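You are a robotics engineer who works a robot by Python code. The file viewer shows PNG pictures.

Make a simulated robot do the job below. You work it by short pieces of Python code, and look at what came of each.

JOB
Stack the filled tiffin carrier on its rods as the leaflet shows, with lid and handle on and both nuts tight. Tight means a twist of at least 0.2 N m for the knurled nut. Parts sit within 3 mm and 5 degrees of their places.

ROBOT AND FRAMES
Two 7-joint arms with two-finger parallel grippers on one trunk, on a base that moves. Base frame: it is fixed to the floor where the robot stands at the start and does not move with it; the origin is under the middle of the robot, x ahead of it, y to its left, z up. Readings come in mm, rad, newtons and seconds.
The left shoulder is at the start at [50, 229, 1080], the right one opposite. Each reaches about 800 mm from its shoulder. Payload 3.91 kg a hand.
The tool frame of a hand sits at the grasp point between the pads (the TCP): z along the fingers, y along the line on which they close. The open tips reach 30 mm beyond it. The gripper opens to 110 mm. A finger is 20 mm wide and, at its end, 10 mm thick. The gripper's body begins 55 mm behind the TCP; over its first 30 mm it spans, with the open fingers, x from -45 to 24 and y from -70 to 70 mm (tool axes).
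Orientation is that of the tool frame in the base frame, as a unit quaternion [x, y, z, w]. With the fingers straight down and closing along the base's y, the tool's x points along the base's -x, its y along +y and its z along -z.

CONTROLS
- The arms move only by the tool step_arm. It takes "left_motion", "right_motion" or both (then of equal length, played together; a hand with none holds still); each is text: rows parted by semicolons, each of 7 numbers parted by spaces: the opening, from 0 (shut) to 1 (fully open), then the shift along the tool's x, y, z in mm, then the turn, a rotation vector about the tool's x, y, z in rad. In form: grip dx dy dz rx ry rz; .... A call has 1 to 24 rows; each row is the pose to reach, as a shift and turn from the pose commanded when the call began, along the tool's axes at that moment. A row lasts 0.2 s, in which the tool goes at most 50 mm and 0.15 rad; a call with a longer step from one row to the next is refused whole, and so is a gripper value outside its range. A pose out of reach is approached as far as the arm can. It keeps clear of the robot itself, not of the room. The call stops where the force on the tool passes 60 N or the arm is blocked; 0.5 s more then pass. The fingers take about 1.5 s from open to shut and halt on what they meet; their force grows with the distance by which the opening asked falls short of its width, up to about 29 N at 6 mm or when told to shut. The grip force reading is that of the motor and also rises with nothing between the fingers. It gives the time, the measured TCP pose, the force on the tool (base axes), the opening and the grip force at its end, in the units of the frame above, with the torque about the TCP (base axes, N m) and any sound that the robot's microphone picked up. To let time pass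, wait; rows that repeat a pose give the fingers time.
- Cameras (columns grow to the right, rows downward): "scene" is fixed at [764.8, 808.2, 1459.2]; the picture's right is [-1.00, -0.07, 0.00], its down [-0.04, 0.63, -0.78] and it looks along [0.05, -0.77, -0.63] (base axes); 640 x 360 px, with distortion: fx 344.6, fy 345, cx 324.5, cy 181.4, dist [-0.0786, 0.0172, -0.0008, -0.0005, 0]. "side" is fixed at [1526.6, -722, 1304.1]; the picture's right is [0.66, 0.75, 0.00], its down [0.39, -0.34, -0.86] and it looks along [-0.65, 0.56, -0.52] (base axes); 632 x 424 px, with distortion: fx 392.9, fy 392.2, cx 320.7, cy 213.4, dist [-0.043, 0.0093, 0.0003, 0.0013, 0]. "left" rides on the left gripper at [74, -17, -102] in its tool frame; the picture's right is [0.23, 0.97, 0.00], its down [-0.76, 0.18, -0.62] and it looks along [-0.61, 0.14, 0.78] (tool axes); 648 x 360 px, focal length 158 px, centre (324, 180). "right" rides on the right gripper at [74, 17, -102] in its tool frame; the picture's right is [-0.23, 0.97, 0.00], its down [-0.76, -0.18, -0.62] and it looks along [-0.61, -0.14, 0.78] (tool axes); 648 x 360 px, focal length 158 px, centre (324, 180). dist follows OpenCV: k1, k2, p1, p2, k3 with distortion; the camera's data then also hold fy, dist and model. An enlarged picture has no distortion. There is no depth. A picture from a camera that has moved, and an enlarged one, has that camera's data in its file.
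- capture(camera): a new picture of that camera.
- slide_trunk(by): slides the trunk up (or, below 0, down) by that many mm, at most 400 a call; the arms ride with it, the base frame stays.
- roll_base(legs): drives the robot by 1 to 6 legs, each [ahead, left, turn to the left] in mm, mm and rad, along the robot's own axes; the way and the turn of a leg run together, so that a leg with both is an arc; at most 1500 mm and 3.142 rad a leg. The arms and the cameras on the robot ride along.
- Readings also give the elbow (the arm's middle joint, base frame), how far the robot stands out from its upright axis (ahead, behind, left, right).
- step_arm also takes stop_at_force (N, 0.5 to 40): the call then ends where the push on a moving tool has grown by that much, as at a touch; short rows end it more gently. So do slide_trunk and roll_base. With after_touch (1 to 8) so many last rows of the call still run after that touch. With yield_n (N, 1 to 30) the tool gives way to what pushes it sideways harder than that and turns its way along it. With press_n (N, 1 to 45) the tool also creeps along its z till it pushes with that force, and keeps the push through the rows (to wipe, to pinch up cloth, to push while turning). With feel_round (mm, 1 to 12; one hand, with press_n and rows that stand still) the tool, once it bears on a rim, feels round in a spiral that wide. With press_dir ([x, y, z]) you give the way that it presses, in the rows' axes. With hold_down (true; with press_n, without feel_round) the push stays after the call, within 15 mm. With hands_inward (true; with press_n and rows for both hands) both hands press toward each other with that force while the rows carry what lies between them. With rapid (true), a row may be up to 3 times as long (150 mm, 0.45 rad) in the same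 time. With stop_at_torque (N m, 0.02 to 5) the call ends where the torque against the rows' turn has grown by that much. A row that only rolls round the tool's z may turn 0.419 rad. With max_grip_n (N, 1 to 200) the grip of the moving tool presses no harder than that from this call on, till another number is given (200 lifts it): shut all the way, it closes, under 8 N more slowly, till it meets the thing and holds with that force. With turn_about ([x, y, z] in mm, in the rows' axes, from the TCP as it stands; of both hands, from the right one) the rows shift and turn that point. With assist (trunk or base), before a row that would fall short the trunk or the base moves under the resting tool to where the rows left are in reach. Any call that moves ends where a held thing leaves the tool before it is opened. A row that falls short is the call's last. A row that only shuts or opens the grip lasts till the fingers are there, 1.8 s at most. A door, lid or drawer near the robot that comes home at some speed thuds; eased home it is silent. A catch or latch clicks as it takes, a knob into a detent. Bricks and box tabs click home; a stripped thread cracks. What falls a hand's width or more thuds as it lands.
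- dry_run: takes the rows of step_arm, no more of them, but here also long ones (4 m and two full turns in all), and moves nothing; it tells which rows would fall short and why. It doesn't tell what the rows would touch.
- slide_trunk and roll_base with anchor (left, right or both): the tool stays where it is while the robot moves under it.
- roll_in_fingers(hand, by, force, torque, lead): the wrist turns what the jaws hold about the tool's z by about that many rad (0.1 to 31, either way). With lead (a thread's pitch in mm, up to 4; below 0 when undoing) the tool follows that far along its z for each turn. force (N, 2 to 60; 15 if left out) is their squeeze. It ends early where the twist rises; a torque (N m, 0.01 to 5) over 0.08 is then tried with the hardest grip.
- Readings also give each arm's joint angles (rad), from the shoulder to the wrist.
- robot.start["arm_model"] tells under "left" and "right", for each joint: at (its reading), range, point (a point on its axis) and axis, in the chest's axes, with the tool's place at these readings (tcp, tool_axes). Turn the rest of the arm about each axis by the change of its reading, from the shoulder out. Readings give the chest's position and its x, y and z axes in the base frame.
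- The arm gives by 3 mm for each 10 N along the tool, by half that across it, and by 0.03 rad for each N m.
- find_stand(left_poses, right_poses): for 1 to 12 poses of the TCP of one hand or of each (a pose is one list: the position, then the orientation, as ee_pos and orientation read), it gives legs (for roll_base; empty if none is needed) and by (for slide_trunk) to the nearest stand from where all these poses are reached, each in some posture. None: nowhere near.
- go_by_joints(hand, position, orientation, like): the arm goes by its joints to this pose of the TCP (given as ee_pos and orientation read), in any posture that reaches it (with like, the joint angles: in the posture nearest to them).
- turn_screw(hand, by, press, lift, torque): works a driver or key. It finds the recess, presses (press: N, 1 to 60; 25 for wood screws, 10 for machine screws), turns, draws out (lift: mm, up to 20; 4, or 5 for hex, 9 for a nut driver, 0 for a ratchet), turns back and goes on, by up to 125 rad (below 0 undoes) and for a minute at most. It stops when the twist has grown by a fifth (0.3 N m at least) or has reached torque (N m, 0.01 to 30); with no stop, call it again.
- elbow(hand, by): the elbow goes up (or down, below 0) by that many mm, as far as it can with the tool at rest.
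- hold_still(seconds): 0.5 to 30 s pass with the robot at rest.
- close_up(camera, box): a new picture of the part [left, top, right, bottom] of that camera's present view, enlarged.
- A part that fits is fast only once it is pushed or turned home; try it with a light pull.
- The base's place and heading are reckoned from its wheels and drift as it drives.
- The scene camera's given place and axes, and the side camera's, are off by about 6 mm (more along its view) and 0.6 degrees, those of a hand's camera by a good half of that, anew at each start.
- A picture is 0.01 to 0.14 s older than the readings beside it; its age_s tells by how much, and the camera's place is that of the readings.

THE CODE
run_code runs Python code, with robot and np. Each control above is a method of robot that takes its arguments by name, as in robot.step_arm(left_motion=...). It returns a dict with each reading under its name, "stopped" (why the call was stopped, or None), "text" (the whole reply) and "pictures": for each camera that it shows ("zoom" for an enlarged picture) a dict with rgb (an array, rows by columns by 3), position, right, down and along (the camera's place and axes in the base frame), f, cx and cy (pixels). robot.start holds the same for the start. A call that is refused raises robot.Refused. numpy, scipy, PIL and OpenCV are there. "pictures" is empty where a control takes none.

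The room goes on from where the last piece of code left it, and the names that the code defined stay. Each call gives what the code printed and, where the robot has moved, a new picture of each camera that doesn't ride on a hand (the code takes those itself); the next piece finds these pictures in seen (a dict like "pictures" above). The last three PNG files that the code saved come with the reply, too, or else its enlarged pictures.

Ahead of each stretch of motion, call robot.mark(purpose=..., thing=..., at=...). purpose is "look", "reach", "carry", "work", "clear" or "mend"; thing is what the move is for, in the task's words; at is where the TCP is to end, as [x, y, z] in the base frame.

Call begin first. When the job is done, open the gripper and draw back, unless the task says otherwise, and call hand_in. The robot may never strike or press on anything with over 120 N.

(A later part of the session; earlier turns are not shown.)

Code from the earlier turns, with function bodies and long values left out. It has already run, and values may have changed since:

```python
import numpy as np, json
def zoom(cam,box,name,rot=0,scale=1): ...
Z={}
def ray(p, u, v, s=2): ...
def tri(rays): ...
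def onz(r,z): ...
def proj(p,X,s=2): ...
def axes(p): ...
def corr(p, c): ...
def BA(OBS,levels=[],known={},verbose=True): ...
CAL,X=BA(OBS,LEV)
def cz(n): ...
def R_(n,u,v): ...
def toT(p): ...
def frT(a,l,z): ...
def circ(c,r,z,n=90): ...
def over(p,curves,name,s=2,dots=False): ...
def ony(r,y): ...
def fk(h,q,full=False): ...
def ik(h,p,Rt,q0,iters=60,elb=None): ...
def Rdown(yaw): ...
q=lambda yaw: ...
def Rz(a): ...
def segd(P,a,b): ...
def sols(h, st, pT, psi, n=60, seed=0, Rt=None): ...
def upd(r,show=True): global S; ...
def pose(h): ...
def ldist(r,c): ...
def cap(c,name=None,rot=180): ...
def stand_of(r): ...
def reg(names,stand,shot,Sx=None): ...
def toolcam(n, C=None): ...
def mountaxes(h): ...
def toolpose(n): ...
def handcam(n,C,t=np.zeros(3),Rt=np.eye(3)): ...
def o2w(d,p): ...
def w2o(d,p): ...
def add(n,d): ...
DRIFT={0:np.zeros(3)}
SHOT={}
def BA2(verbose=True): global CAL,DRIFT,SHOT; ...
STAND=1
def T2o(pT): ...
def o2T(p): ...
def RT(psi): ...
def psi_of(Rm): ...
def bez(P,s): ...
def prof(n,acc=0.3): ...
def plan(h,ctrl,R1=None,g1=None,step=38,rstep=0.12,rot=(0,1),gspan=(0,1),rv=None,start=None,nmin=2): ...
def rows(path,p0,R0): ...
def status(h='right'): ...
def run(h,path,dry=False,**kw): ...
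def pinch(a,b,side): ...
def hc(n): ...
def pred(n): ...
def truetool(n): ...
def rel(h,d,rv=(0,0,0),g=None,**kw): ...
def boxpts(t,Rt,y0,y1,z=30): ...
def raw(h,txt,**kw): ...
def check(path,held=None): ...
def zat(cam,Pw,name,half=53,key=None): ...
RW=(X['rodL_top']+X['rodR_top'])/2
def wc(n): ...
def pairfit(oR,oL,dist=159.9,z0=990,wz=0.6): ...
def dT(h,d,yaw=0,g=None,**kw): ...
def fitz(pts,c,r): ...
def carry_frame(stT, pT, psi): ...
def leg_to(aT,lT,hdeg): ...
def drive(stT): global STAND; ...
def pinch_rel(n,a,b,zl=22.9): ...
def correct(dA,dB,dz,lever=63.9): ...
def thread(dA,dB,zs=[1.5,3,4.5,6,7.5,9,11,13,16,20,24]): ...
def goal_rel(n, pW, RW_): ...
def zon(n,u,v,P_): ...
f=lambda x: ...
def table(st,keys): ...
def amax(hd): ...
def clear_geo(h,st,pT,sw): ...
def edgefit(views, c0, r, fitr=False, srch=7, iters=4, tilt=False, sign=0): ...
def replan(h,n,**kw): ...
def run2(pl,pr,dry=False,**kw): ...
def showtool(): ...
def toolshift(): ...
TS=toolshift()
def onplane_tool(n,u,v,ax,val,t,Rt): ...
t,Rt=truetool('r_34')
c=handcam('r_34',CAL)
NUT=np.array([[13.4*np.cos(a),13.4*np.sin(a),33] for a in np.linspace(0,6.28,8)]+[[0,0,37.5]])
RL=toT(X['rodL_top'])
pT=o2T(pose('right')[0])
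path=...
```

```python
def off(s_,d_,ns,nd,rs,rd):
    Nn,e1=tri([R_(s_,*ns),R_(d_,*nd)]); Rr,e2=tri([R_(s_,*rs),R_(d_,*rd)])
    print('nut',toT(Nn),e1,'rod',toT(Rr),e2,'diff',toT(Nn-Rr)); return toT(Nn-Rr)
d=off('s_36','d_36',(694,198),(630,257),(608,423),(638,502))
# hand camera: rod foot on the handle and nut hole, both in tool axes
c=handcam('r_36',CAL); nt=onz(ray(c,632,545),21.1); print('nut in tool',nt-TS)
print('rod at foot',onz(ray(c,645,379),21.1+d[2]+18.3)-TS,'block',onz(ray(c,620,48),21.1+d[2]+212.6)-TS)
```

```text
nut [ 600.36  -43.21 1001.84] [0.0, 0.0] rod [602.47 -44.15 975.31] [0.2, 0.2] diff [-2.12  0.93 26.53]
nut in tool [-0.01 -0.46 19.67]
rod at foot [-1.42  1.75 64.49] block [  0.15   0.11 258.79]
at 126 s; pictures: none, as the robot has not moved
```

```python
p0,R0=pose('right'); o=Rz(-DRIFT[STAND][2])@frT(2.3,-0.9,-7.5)
r=run('right',plan('right',[p0+o],RT(psi_of(R0)),step=3.5))
Z['s_37']=zat('scene',X['rodL_top']+[0,0,8],'z1.png',26); Z['d_37']=zat('side',X['rodL_top']+[0,0,8],'z2.png',16)
Z['r_37']=zoom('right',[265,95,395,182],'z3.png',scale=2); reg(['r_37'],STAND,'r37')
```

```text
t 127.3 stopped None
["right joints allow a turn about the tool's z of: [2.967, -2.967]"]
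right T [ 601.56  -44.28 1015.  ] psi 89.90 z axis [-0.13 -0.22] F [-0.4, 0.2, -0.7] tq [-0.02, -0.02, 0.0] w 25.5 gf 28.8
   q [1.473, -0.017, -1.576, 1.403, -1.665, 1.555, 0.12] sh [ 327.69 -450.01 1243.2 ] elbow [ 616.08 -341.55 1210.8 ] leaf clear 167 rod clear 178
at 127 s; pictures: scene, side, z1.png, z2.png, z3.png
```

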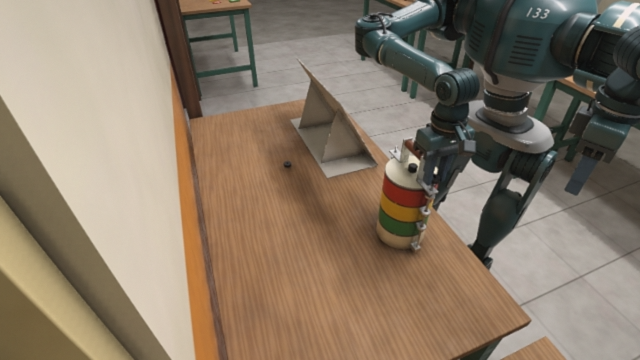

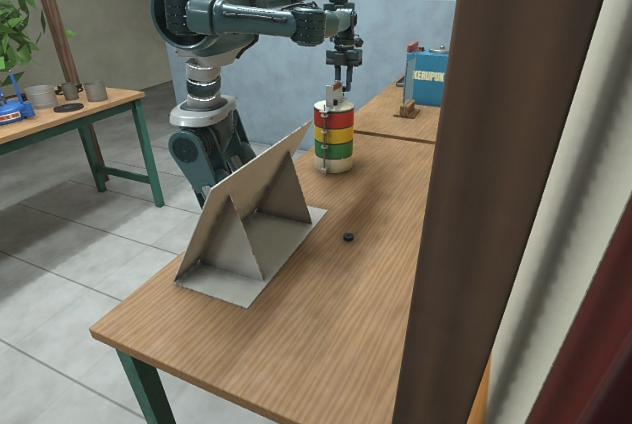

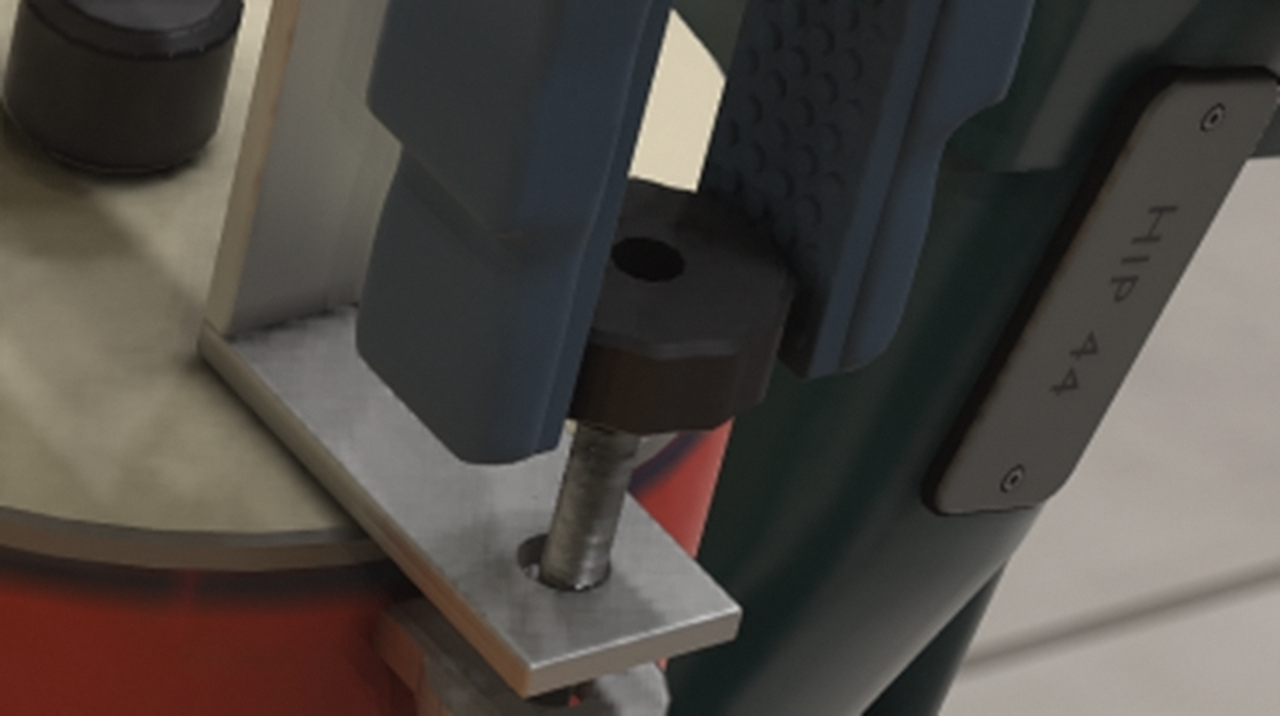

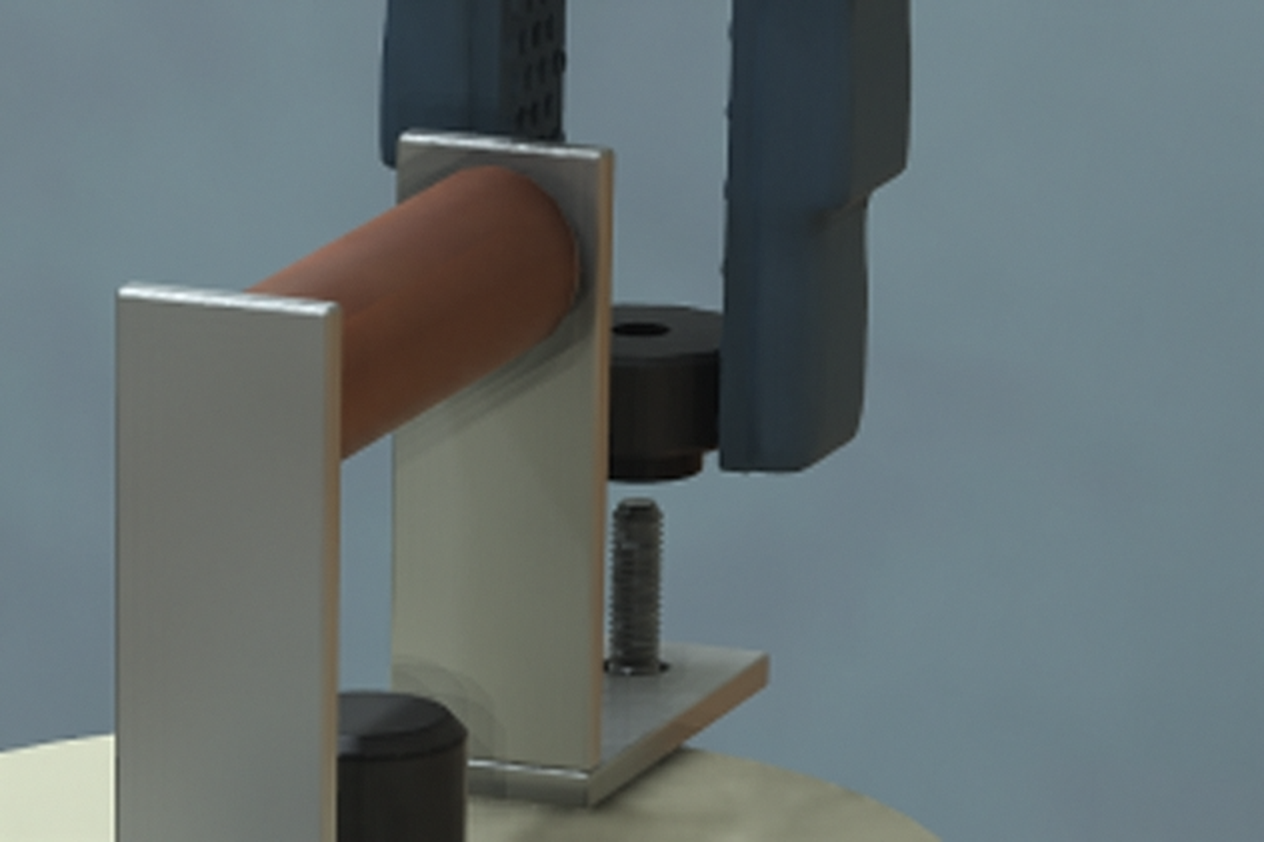

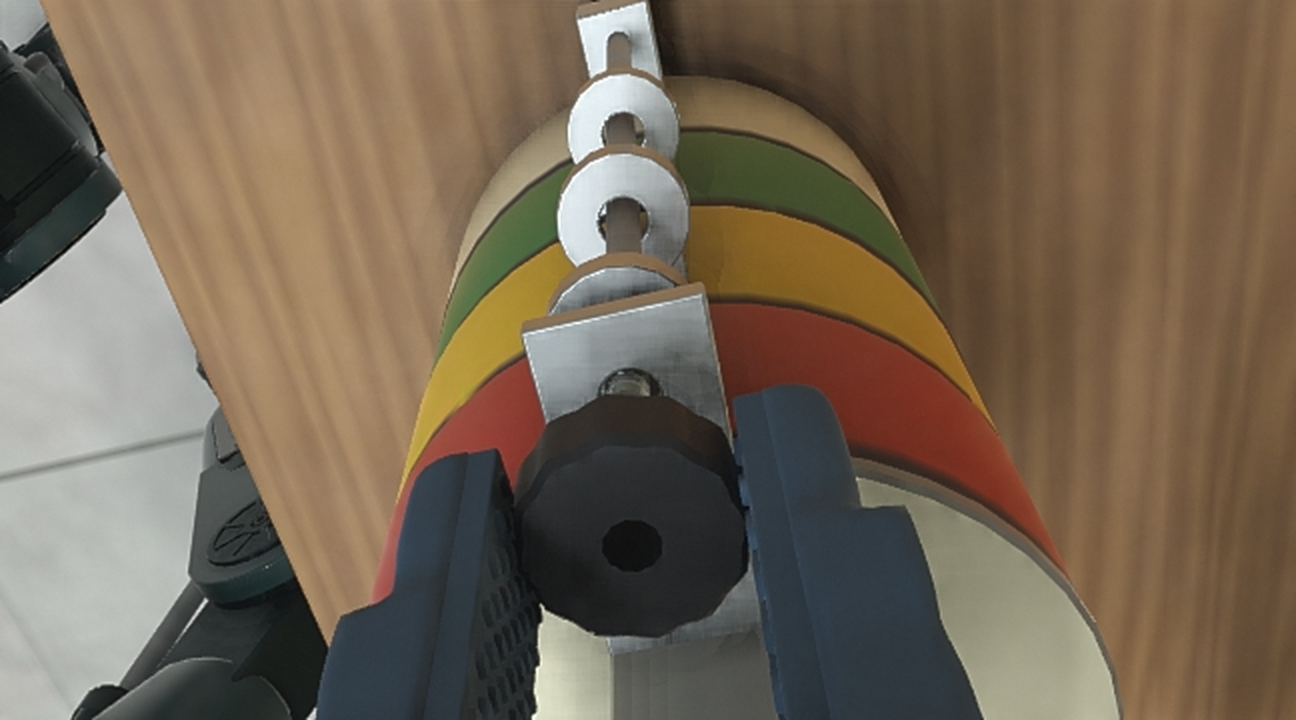

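```python
d=off('s_37','d_37',(648,259),(641,329),(608,423),(638,502))
assert np.abs(d[:2]).max()<0.8
p0,R0=pose('right'); o=Rz(-DRIFT[STAND][2])@frT(-d[0],-d[1],0)
r=run('right',[(p0+o+np.array([0,0,-z]),R0,0) for z in np.arange(1,9.1,1)],stop_at_force=3)
Z['s_38']=zat('scene',X['rodL_top']+[0,0,8],'z1.png',26); Z['d_38']=zat('side',X['rodL_top']+[0,0,8],'z2.png',16)
```

```text
nut [602.46 -44.6  994.42] [0.1, 0.1] rod [602.47 -44.15 975.31] [0.2, 0.2] diff [-0.02 -0.45 19.11]
t 129.2 stopped None
["right joints allow a turn about the tool's z of: [2.967, -2.967]"]
right T [ 601.48  -44.47 1005.8 ] psi 89.90 z axis [-0.13 -0.22] F [0.8, 0.5, 0.1] tq [0.01, -0.01, 0.03] w 25.5 gf 29.0
   q [1.459, -0.019, -1.588, 1.4, -1.676, 1.541, 0.119] sh [ 327.73 -449.92 1243.2 ] elbow [ 617.83 -345.27 1208.8 ] leaf clear 164 rod clear 169
at 129 s; pictures: scene, side, z1.png, z2.png
```

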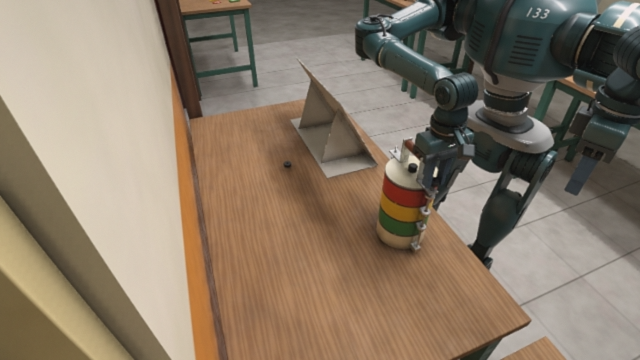

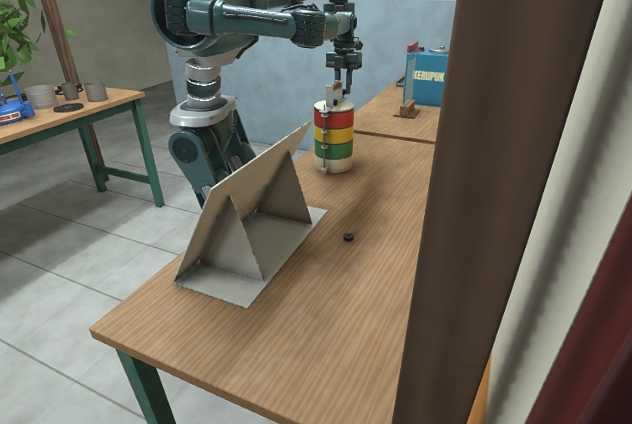

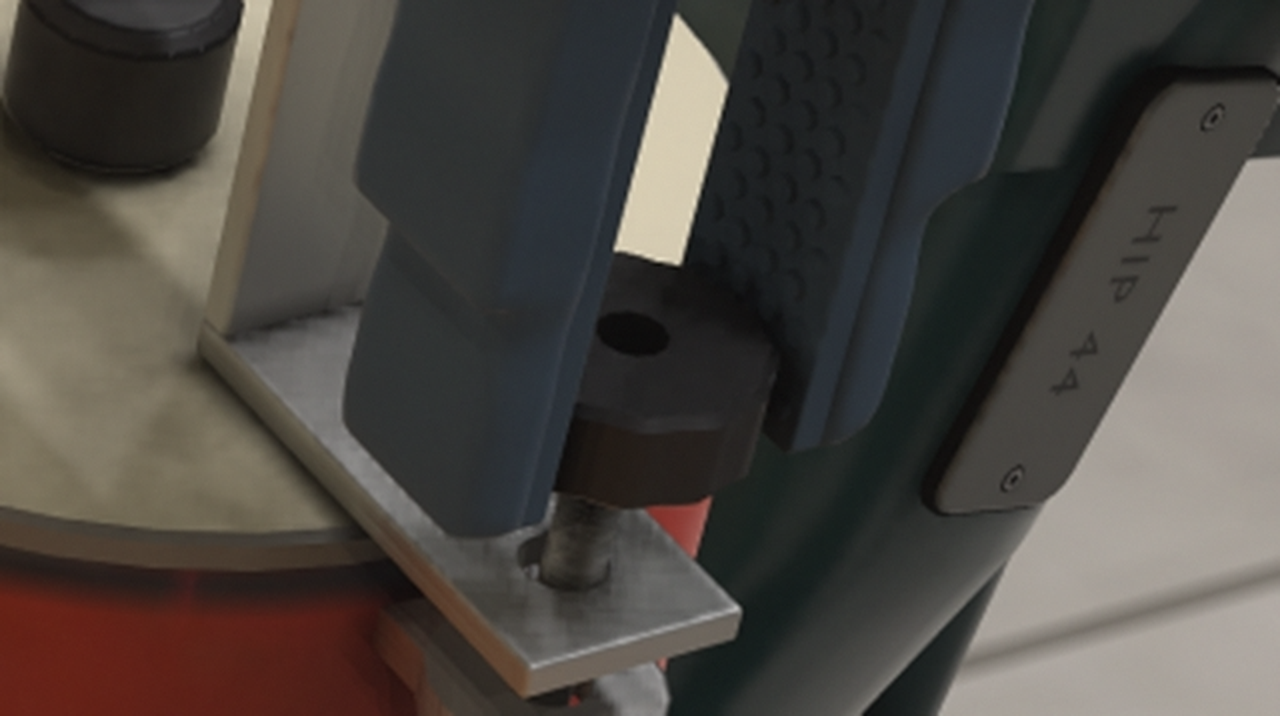

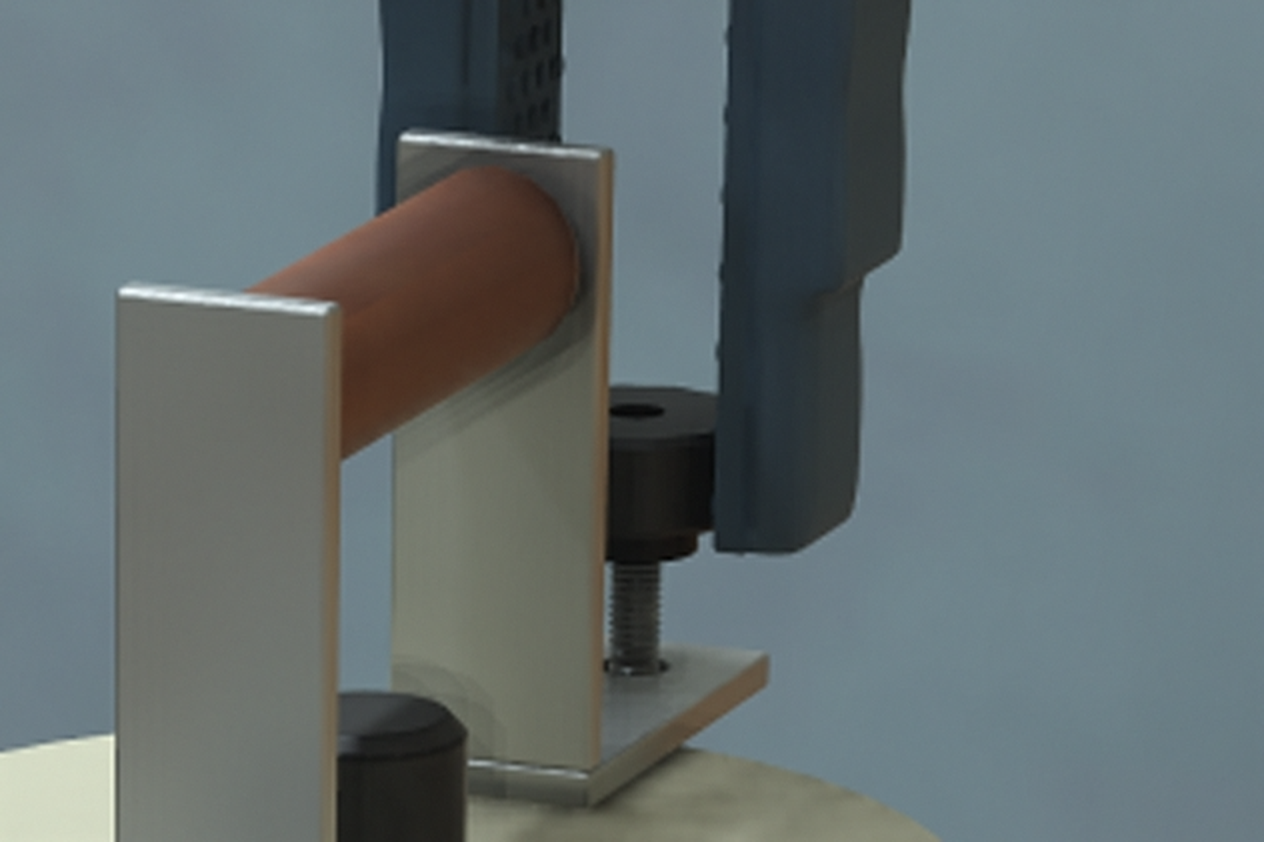

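```python
d=off('s_38','d_38',(633,334),(637,410),(608,423),(638,502))
p0,R0=pose('right'); o=Rz(-DRIFT[STAND][2])@frT(-d[0],-d[1],0)*0.7
r=run('right',[(p0+o+np.array([0,0,-z]),R0,0) for z in np.arange(1,13.1,1)],stop_at_force=3)
Z['s_39']=zat('scene',X['rodL_top']+[0,0,8],'z1.png',26); Z['d_39']=zat('side',X['rodL_top']+[0,0,8],'z2.png',16)
```

```text
nut [602.11 -44.42 985.55] [0.1, 0.1] rod [602.47 -44.15 975.31] [0.2, 0.2] diff [-0.37 -0.27 10.24]
t 131.7 stopped stopped in row 10 (right hand): the force on the tool changed by as much as was asked; the commanded pose now lies on the row's line, as far along as the tool got
["right joints allow a turn about the tool's z of: [3.142, -2.967]", "stopped in row 10 (right hand): the force on the tool changed by as much as was asked; the commanded pose now lies on the row's line, as far along as the tool got"]
right T [601.57 -44.51 996.4 ] psi 89.90 z axis [-0.13 -0.22] F [0.2, -0.5, 0.1] tq [0.02, 0.02, 0.02] w 25.5 gf 29.3
   q [1.445, -0.021, -1.599, 1.391, -1.688, 1.525, 0.115] sh [ 327.73 -449.92 1243.1 ] elbow [ 617.16 -344.32 1205.3 ] leaf clear 161 rod clear 159
at 132 s; pictures: scene, side, z1.png, z2.png
```

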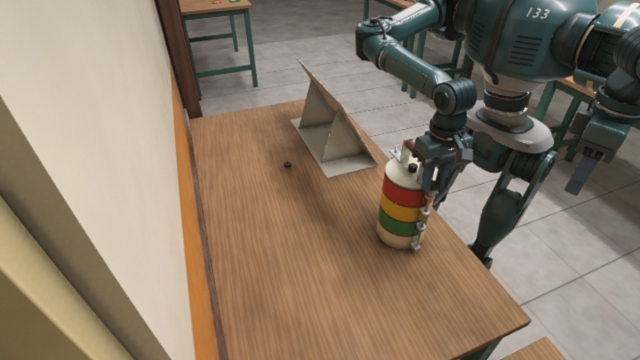

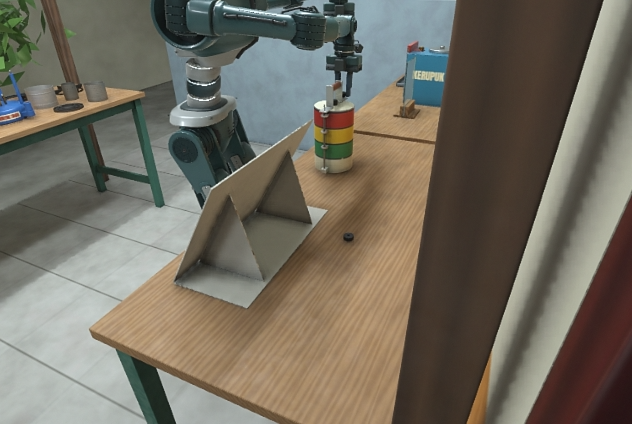

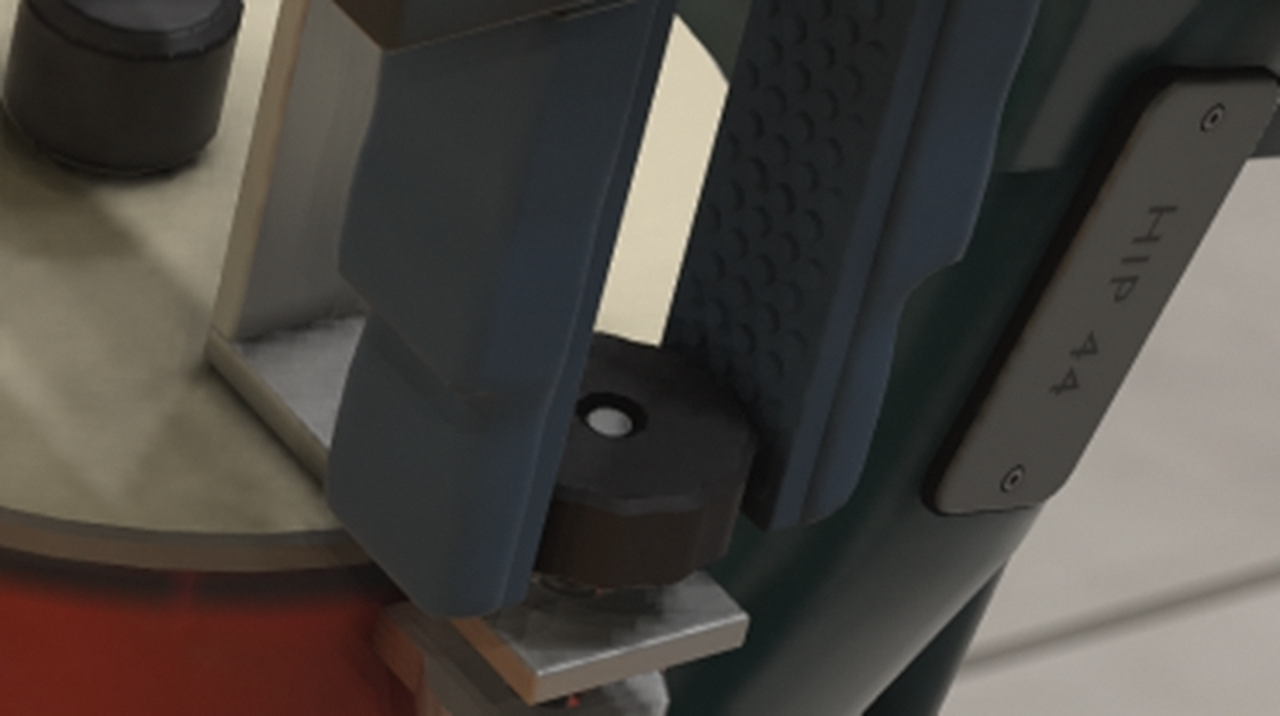

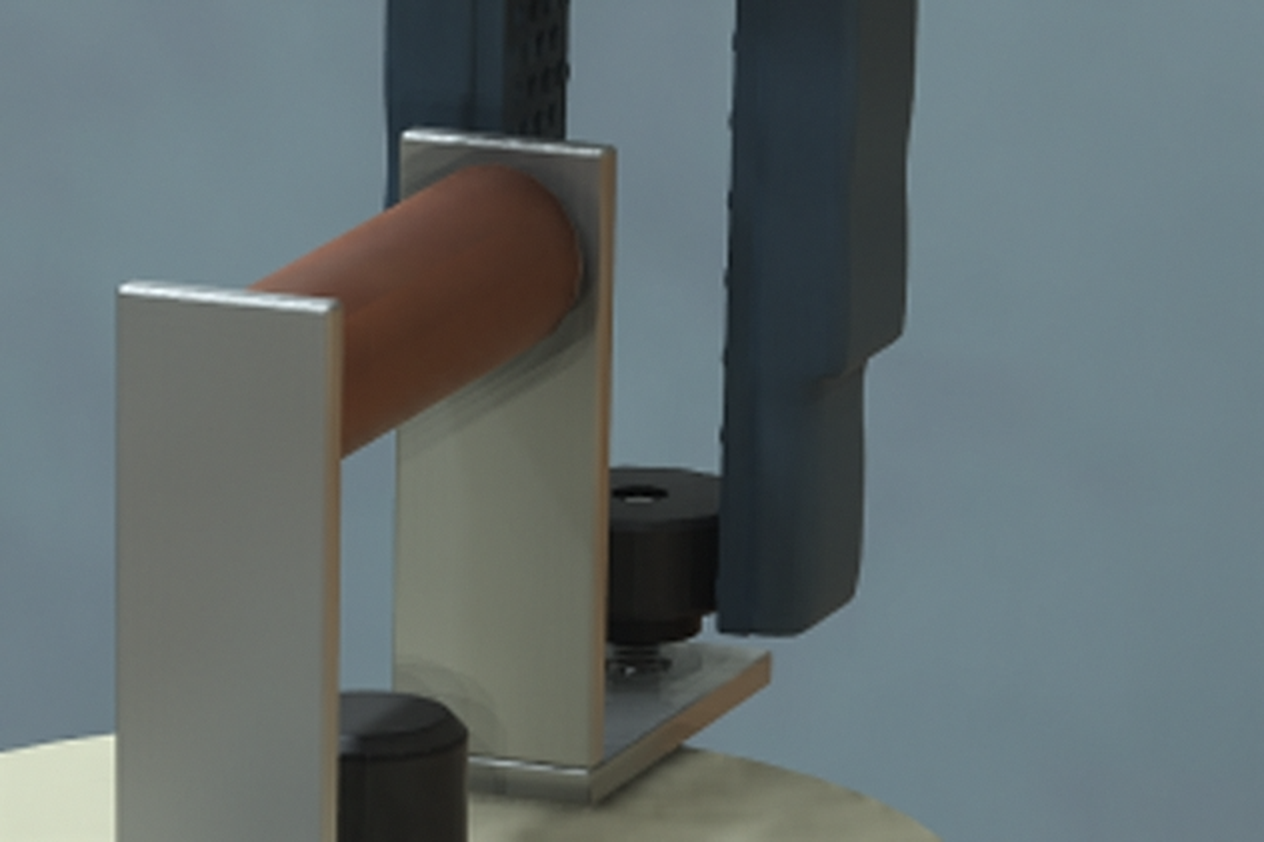

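```python
robot.mark(purpose='work',thing='first knurled nut',at=list(T2o((RL[0],RL[1],992))))
r=upd(robot.roll_in_fingers(hand='right',by=12.6,lead=1.0,torque=0.3))
print([l for l in r['text'].split('\n') if not l.startswith(('left_','chest','trunk','stands','robot x'))]); status('right')
Z['s_40']=zat('scene',X['rodL_top']+[0,0,8],'z1.png',26); Z['d_40']=zat('side',X['rodL_top']+[0,0,8],'z2.png',16)
Z['r_40']=zoom('right',[265,95,395,182],'z3.png',scale=2); reg(['r_40'],STAND,'r40')
```

```text
t 176.9 stopped None
['t: 176.9', 'right_ee_pos: [573.4, 210.4, 994.0]', 'right_orientation: [0.564, 0.826, -0.007, 0.004]', 'right_contact_force: [0.3, 0.2, -0.5]', 'right_mean force: [0.2, -0.31, 0.07]', 'right_wrist_torque: [0.0, -0.01, 0.04]', 'right_gripper_width: 40.6', 'right_gripper_force: 0.0', 'right_joint angles: [1.473, -0.031, -1.641, 1.374, -1.644, 1.497, 0.152]', 'right_elbow: [707.6, -54.2, 1212.5]', 'stops so far: 2', 'fingers rolled: 12.601', 'strokes: 6']
right T [601.75 -43.6  994.  ] psi 87.58 z axis [-0.46 -0.8 ] F [0.3, 0.2, -0.5] tq [0.0, -0.01, 0.04] w 40.6 gf 0.0
   q [1.473, -0.031, -1.641, 1.374, -1.644, 1.497, 0.152] sh [ 327.69 -450.01 1243.2 ] elbow [ 617.93 -339.85 1212.5 ] leaf clear 169 rod clear 157
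at 177 s; pictures: scene, side, z1.png, z2.png, z3.png
```

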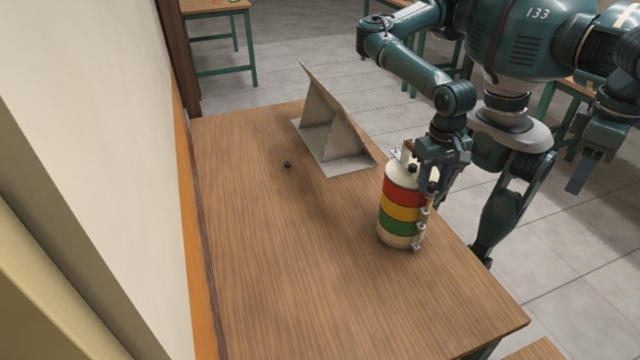

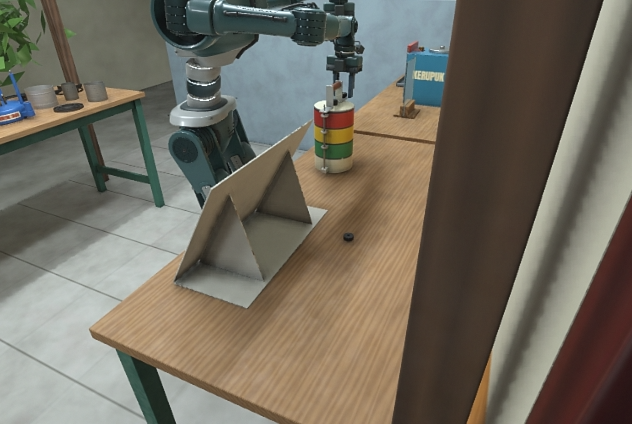

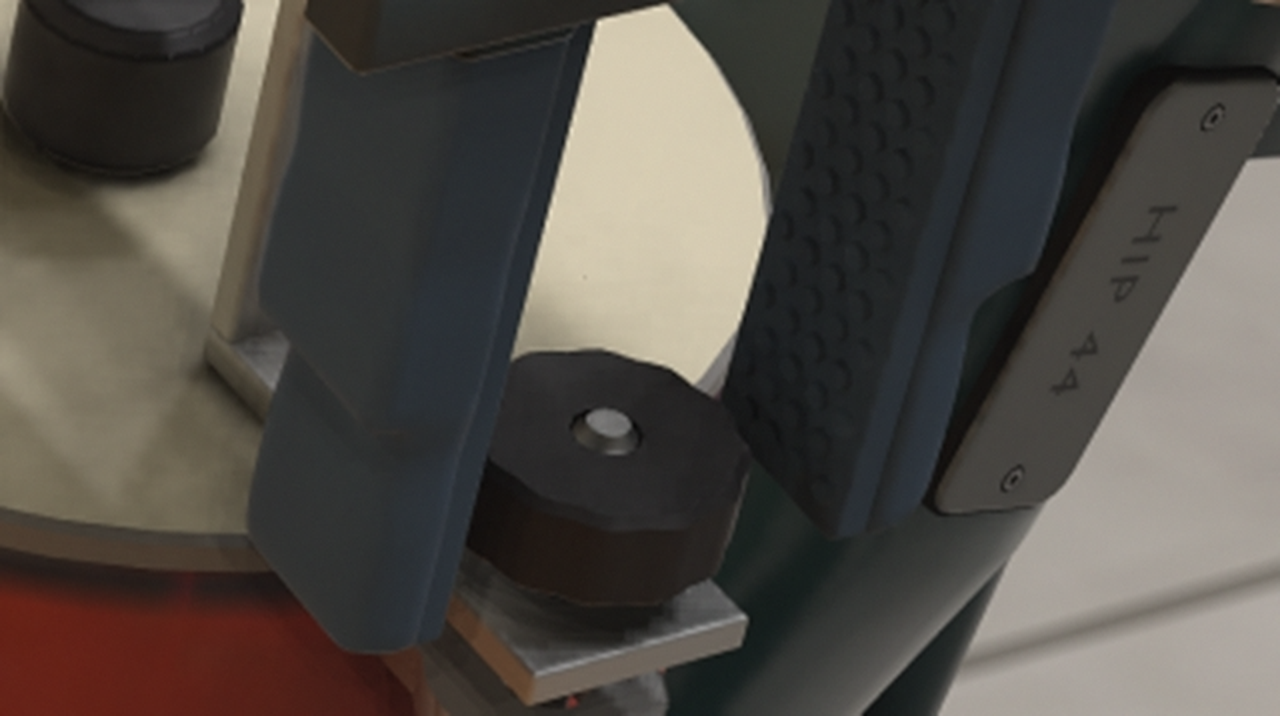

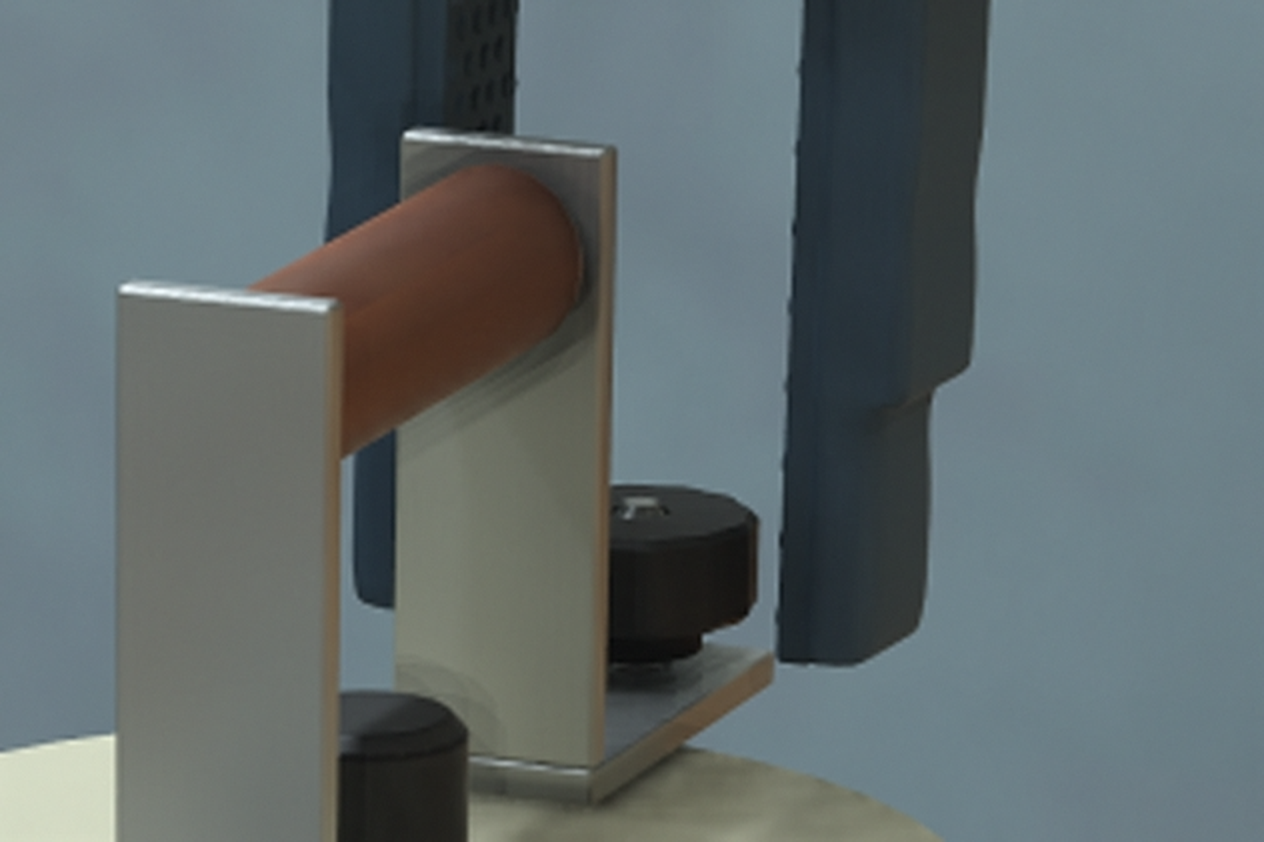

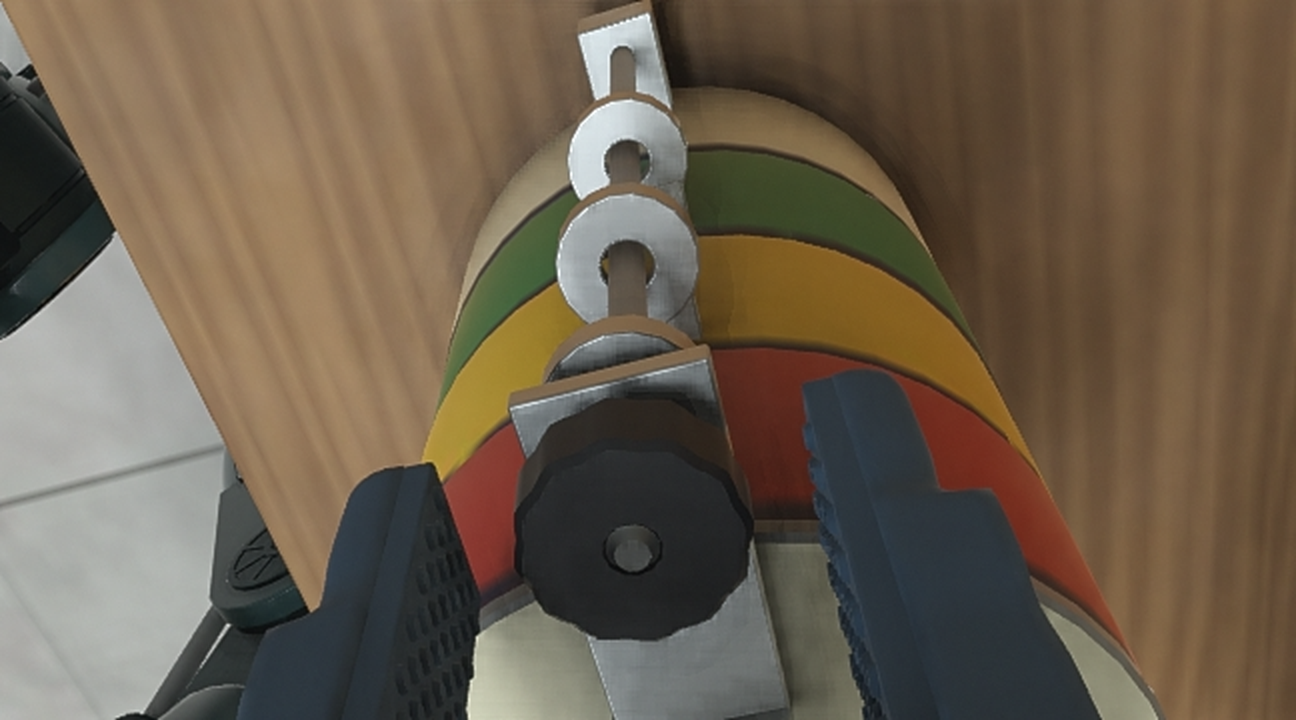

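```python
r=upd(robot.roll_in_fingers(hand='right',by=22,lead=1.0,torque=0.3))
print([l for l in r['text'].split('\n') if not l.startswith(('left_','chest','trunk','stands','robot x'))]); status('right')
Z['s_41']=zat('scene',RW+[0,0,5],'z1.png',60); Z['d_41']=zat('side',X['rodL_top']+[0,0,8],'z2.png',16); Z['d_41b']=zat('side',RW+[0,0,5],'z3.png',40)
```

```text
t 255.5 stopped the grip shut on nothing
['t: 255.5', 'right_ee_pos: [570.8, 210.0, 991.8]', 'right_orientation: [0.995, 0.094, 0.006, 0.008]', 'right_contact_force: [0.0, 0.0, -0.3]', 'right_mean force: [-0.02, 0.05, 0.19]', 'right_wrist_torque: [-0.05, 0.0, 0.0]', 'right_gripper_width: 0.0', 'right_gripper_force: 23.1', 'right_joint angles: [1.463, -0.04, -1.641, 1.377, -1.667, 1.506, 1.922]', 'right_elbow: [703.3, -53.5, 1210.3]', 'stops so far: 2', 'fingers rolled: 17.436', 'strokes: 7', 'stopped: the grip shut on nothing']
right T [599.21 -42.92 991.8 ] psi -12.97 z axis [ 0.34 -1.09] F [0.0, 0.0, -0.3] tq [-0.05, 0.0, 0.0] w 0.0 gf 23.1
   q [1.463, -0.04, -1.641, 1.377, -1.667, 1.506, 1.922] sh [ 327.69 -450.01 1243.2 ] elbow [ 614.27 -337.47 1210.3 ] leaf clear 169 rod clear 155
at 256 s; pictures: scene, side, z1.png, z2.png, z3.png
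```

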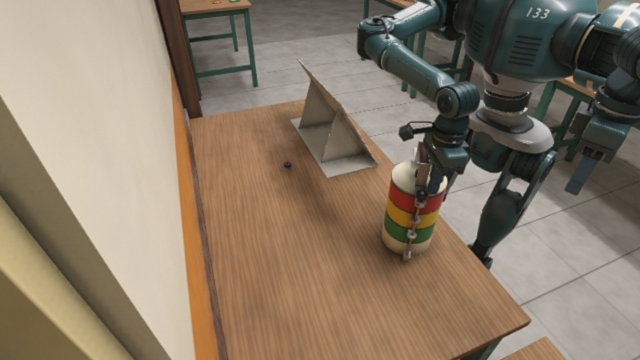

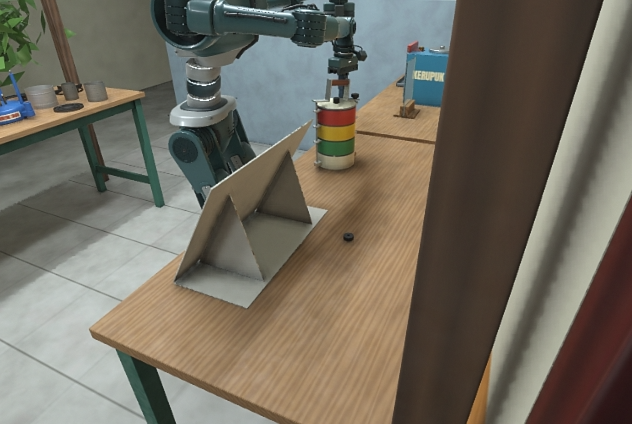

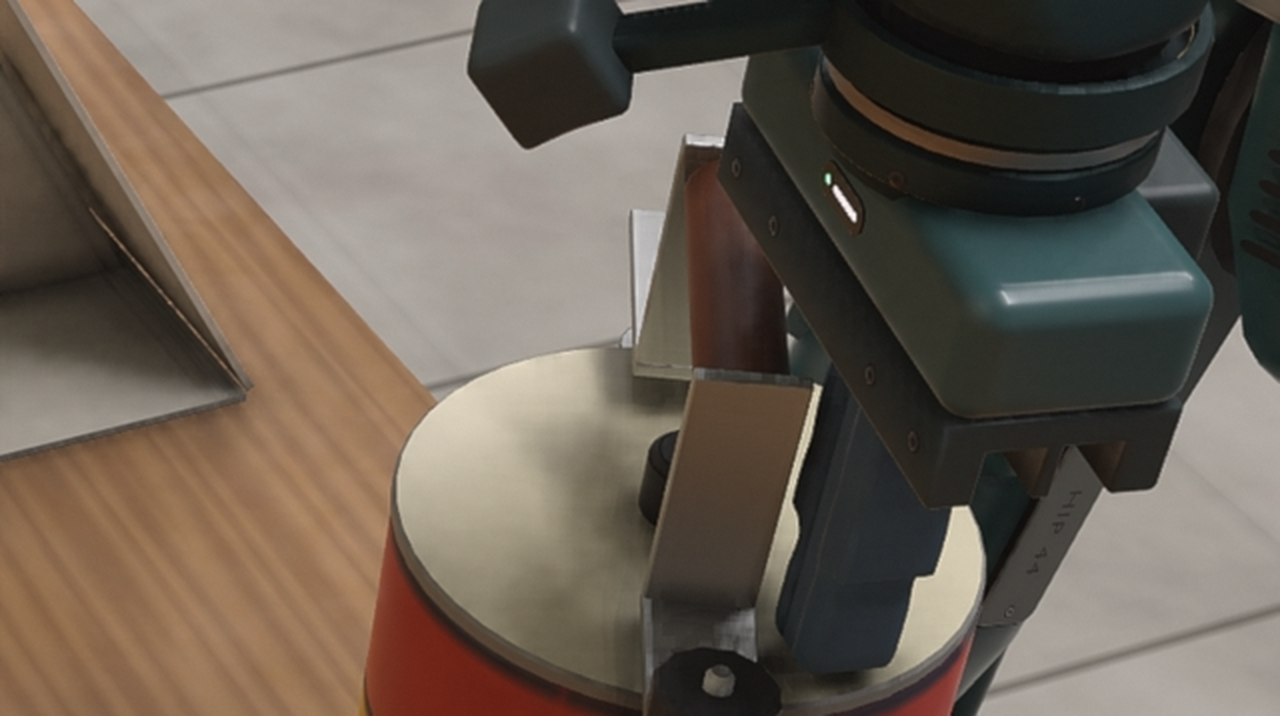

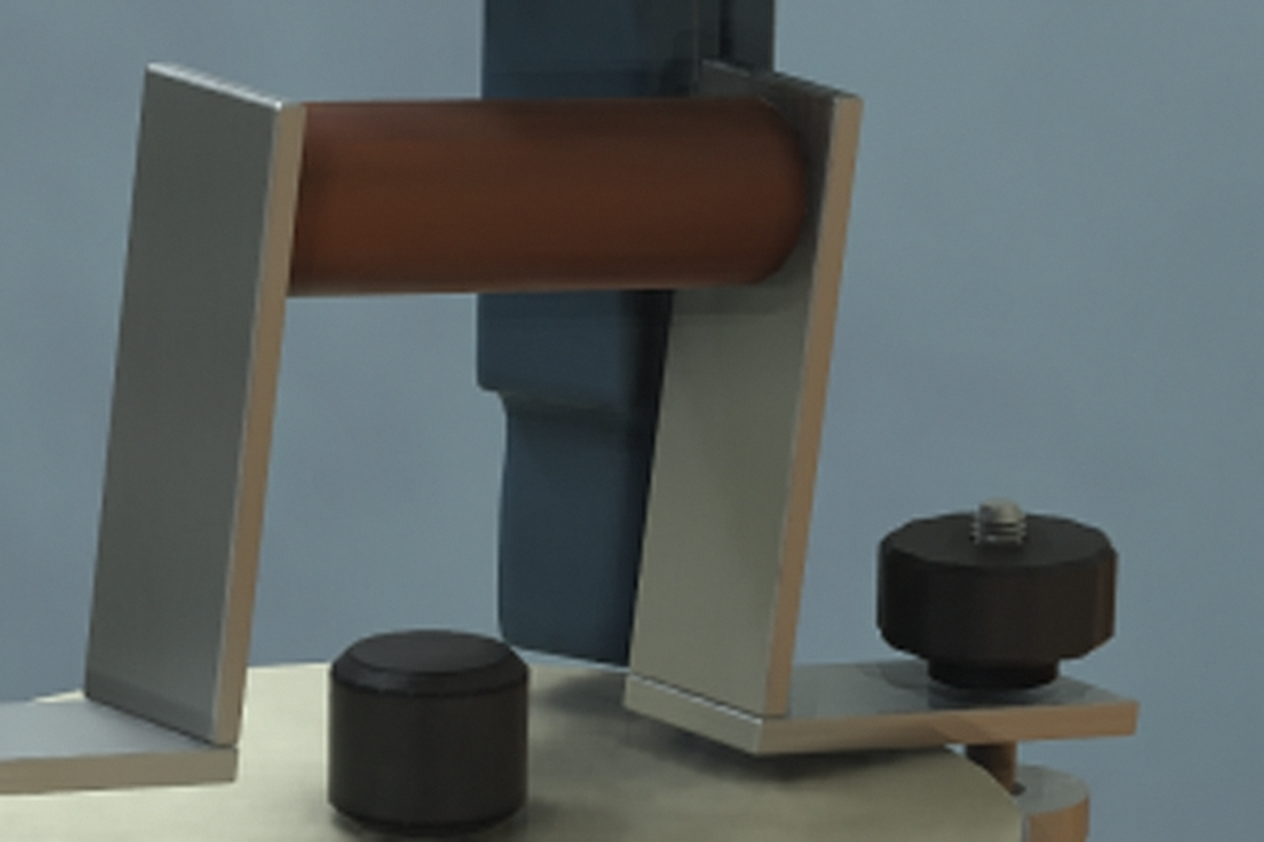

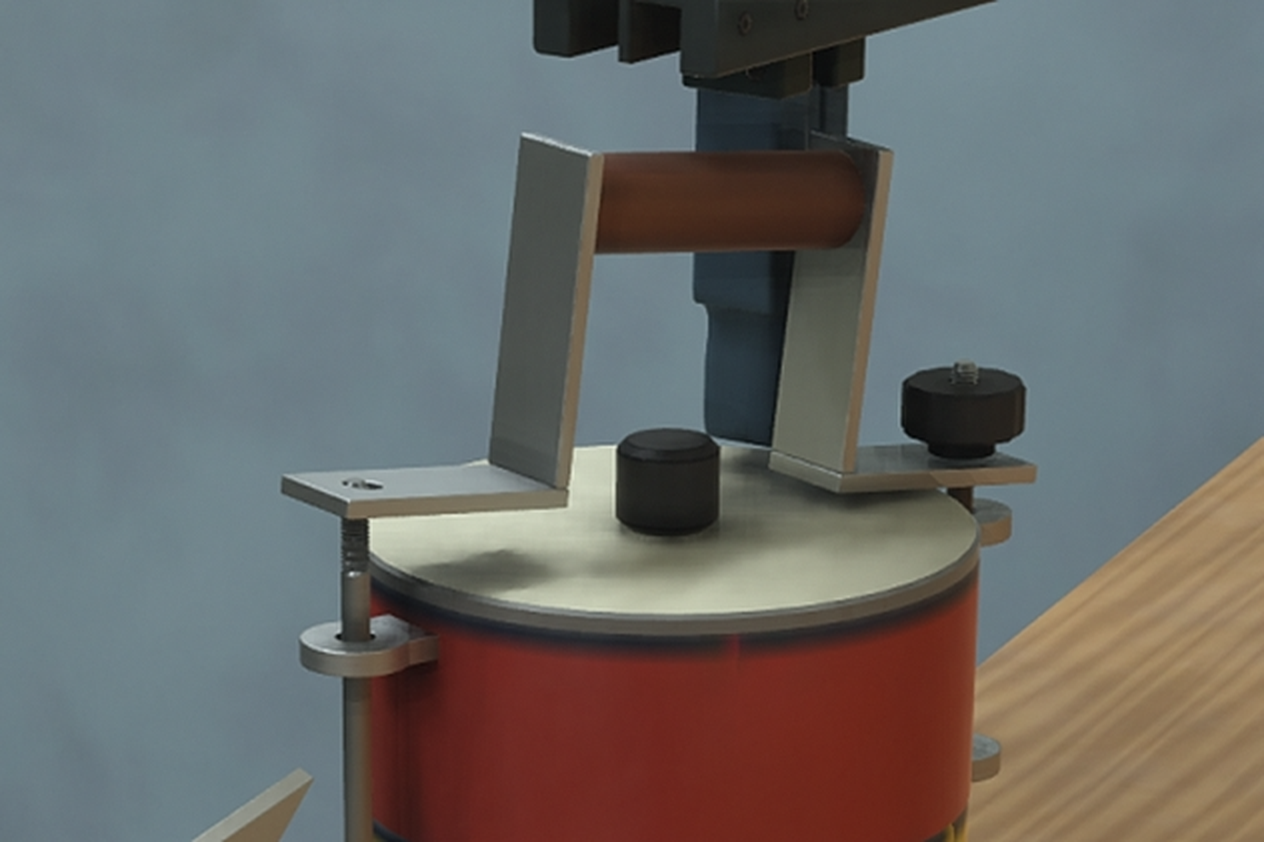

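```python
Z['s_42']=zat('scene',RW+[0,0,-80],'z1.png',110); Z['d_42']=zat('side',RW+[0,0,-90],'z2.png',70)
Z['r_42']=cap('right','z3.png',0); reg(['r_42'],STAND,'r42')
```

```text
at 256 s; pictures: z1.png, z2.png, z3.png
```

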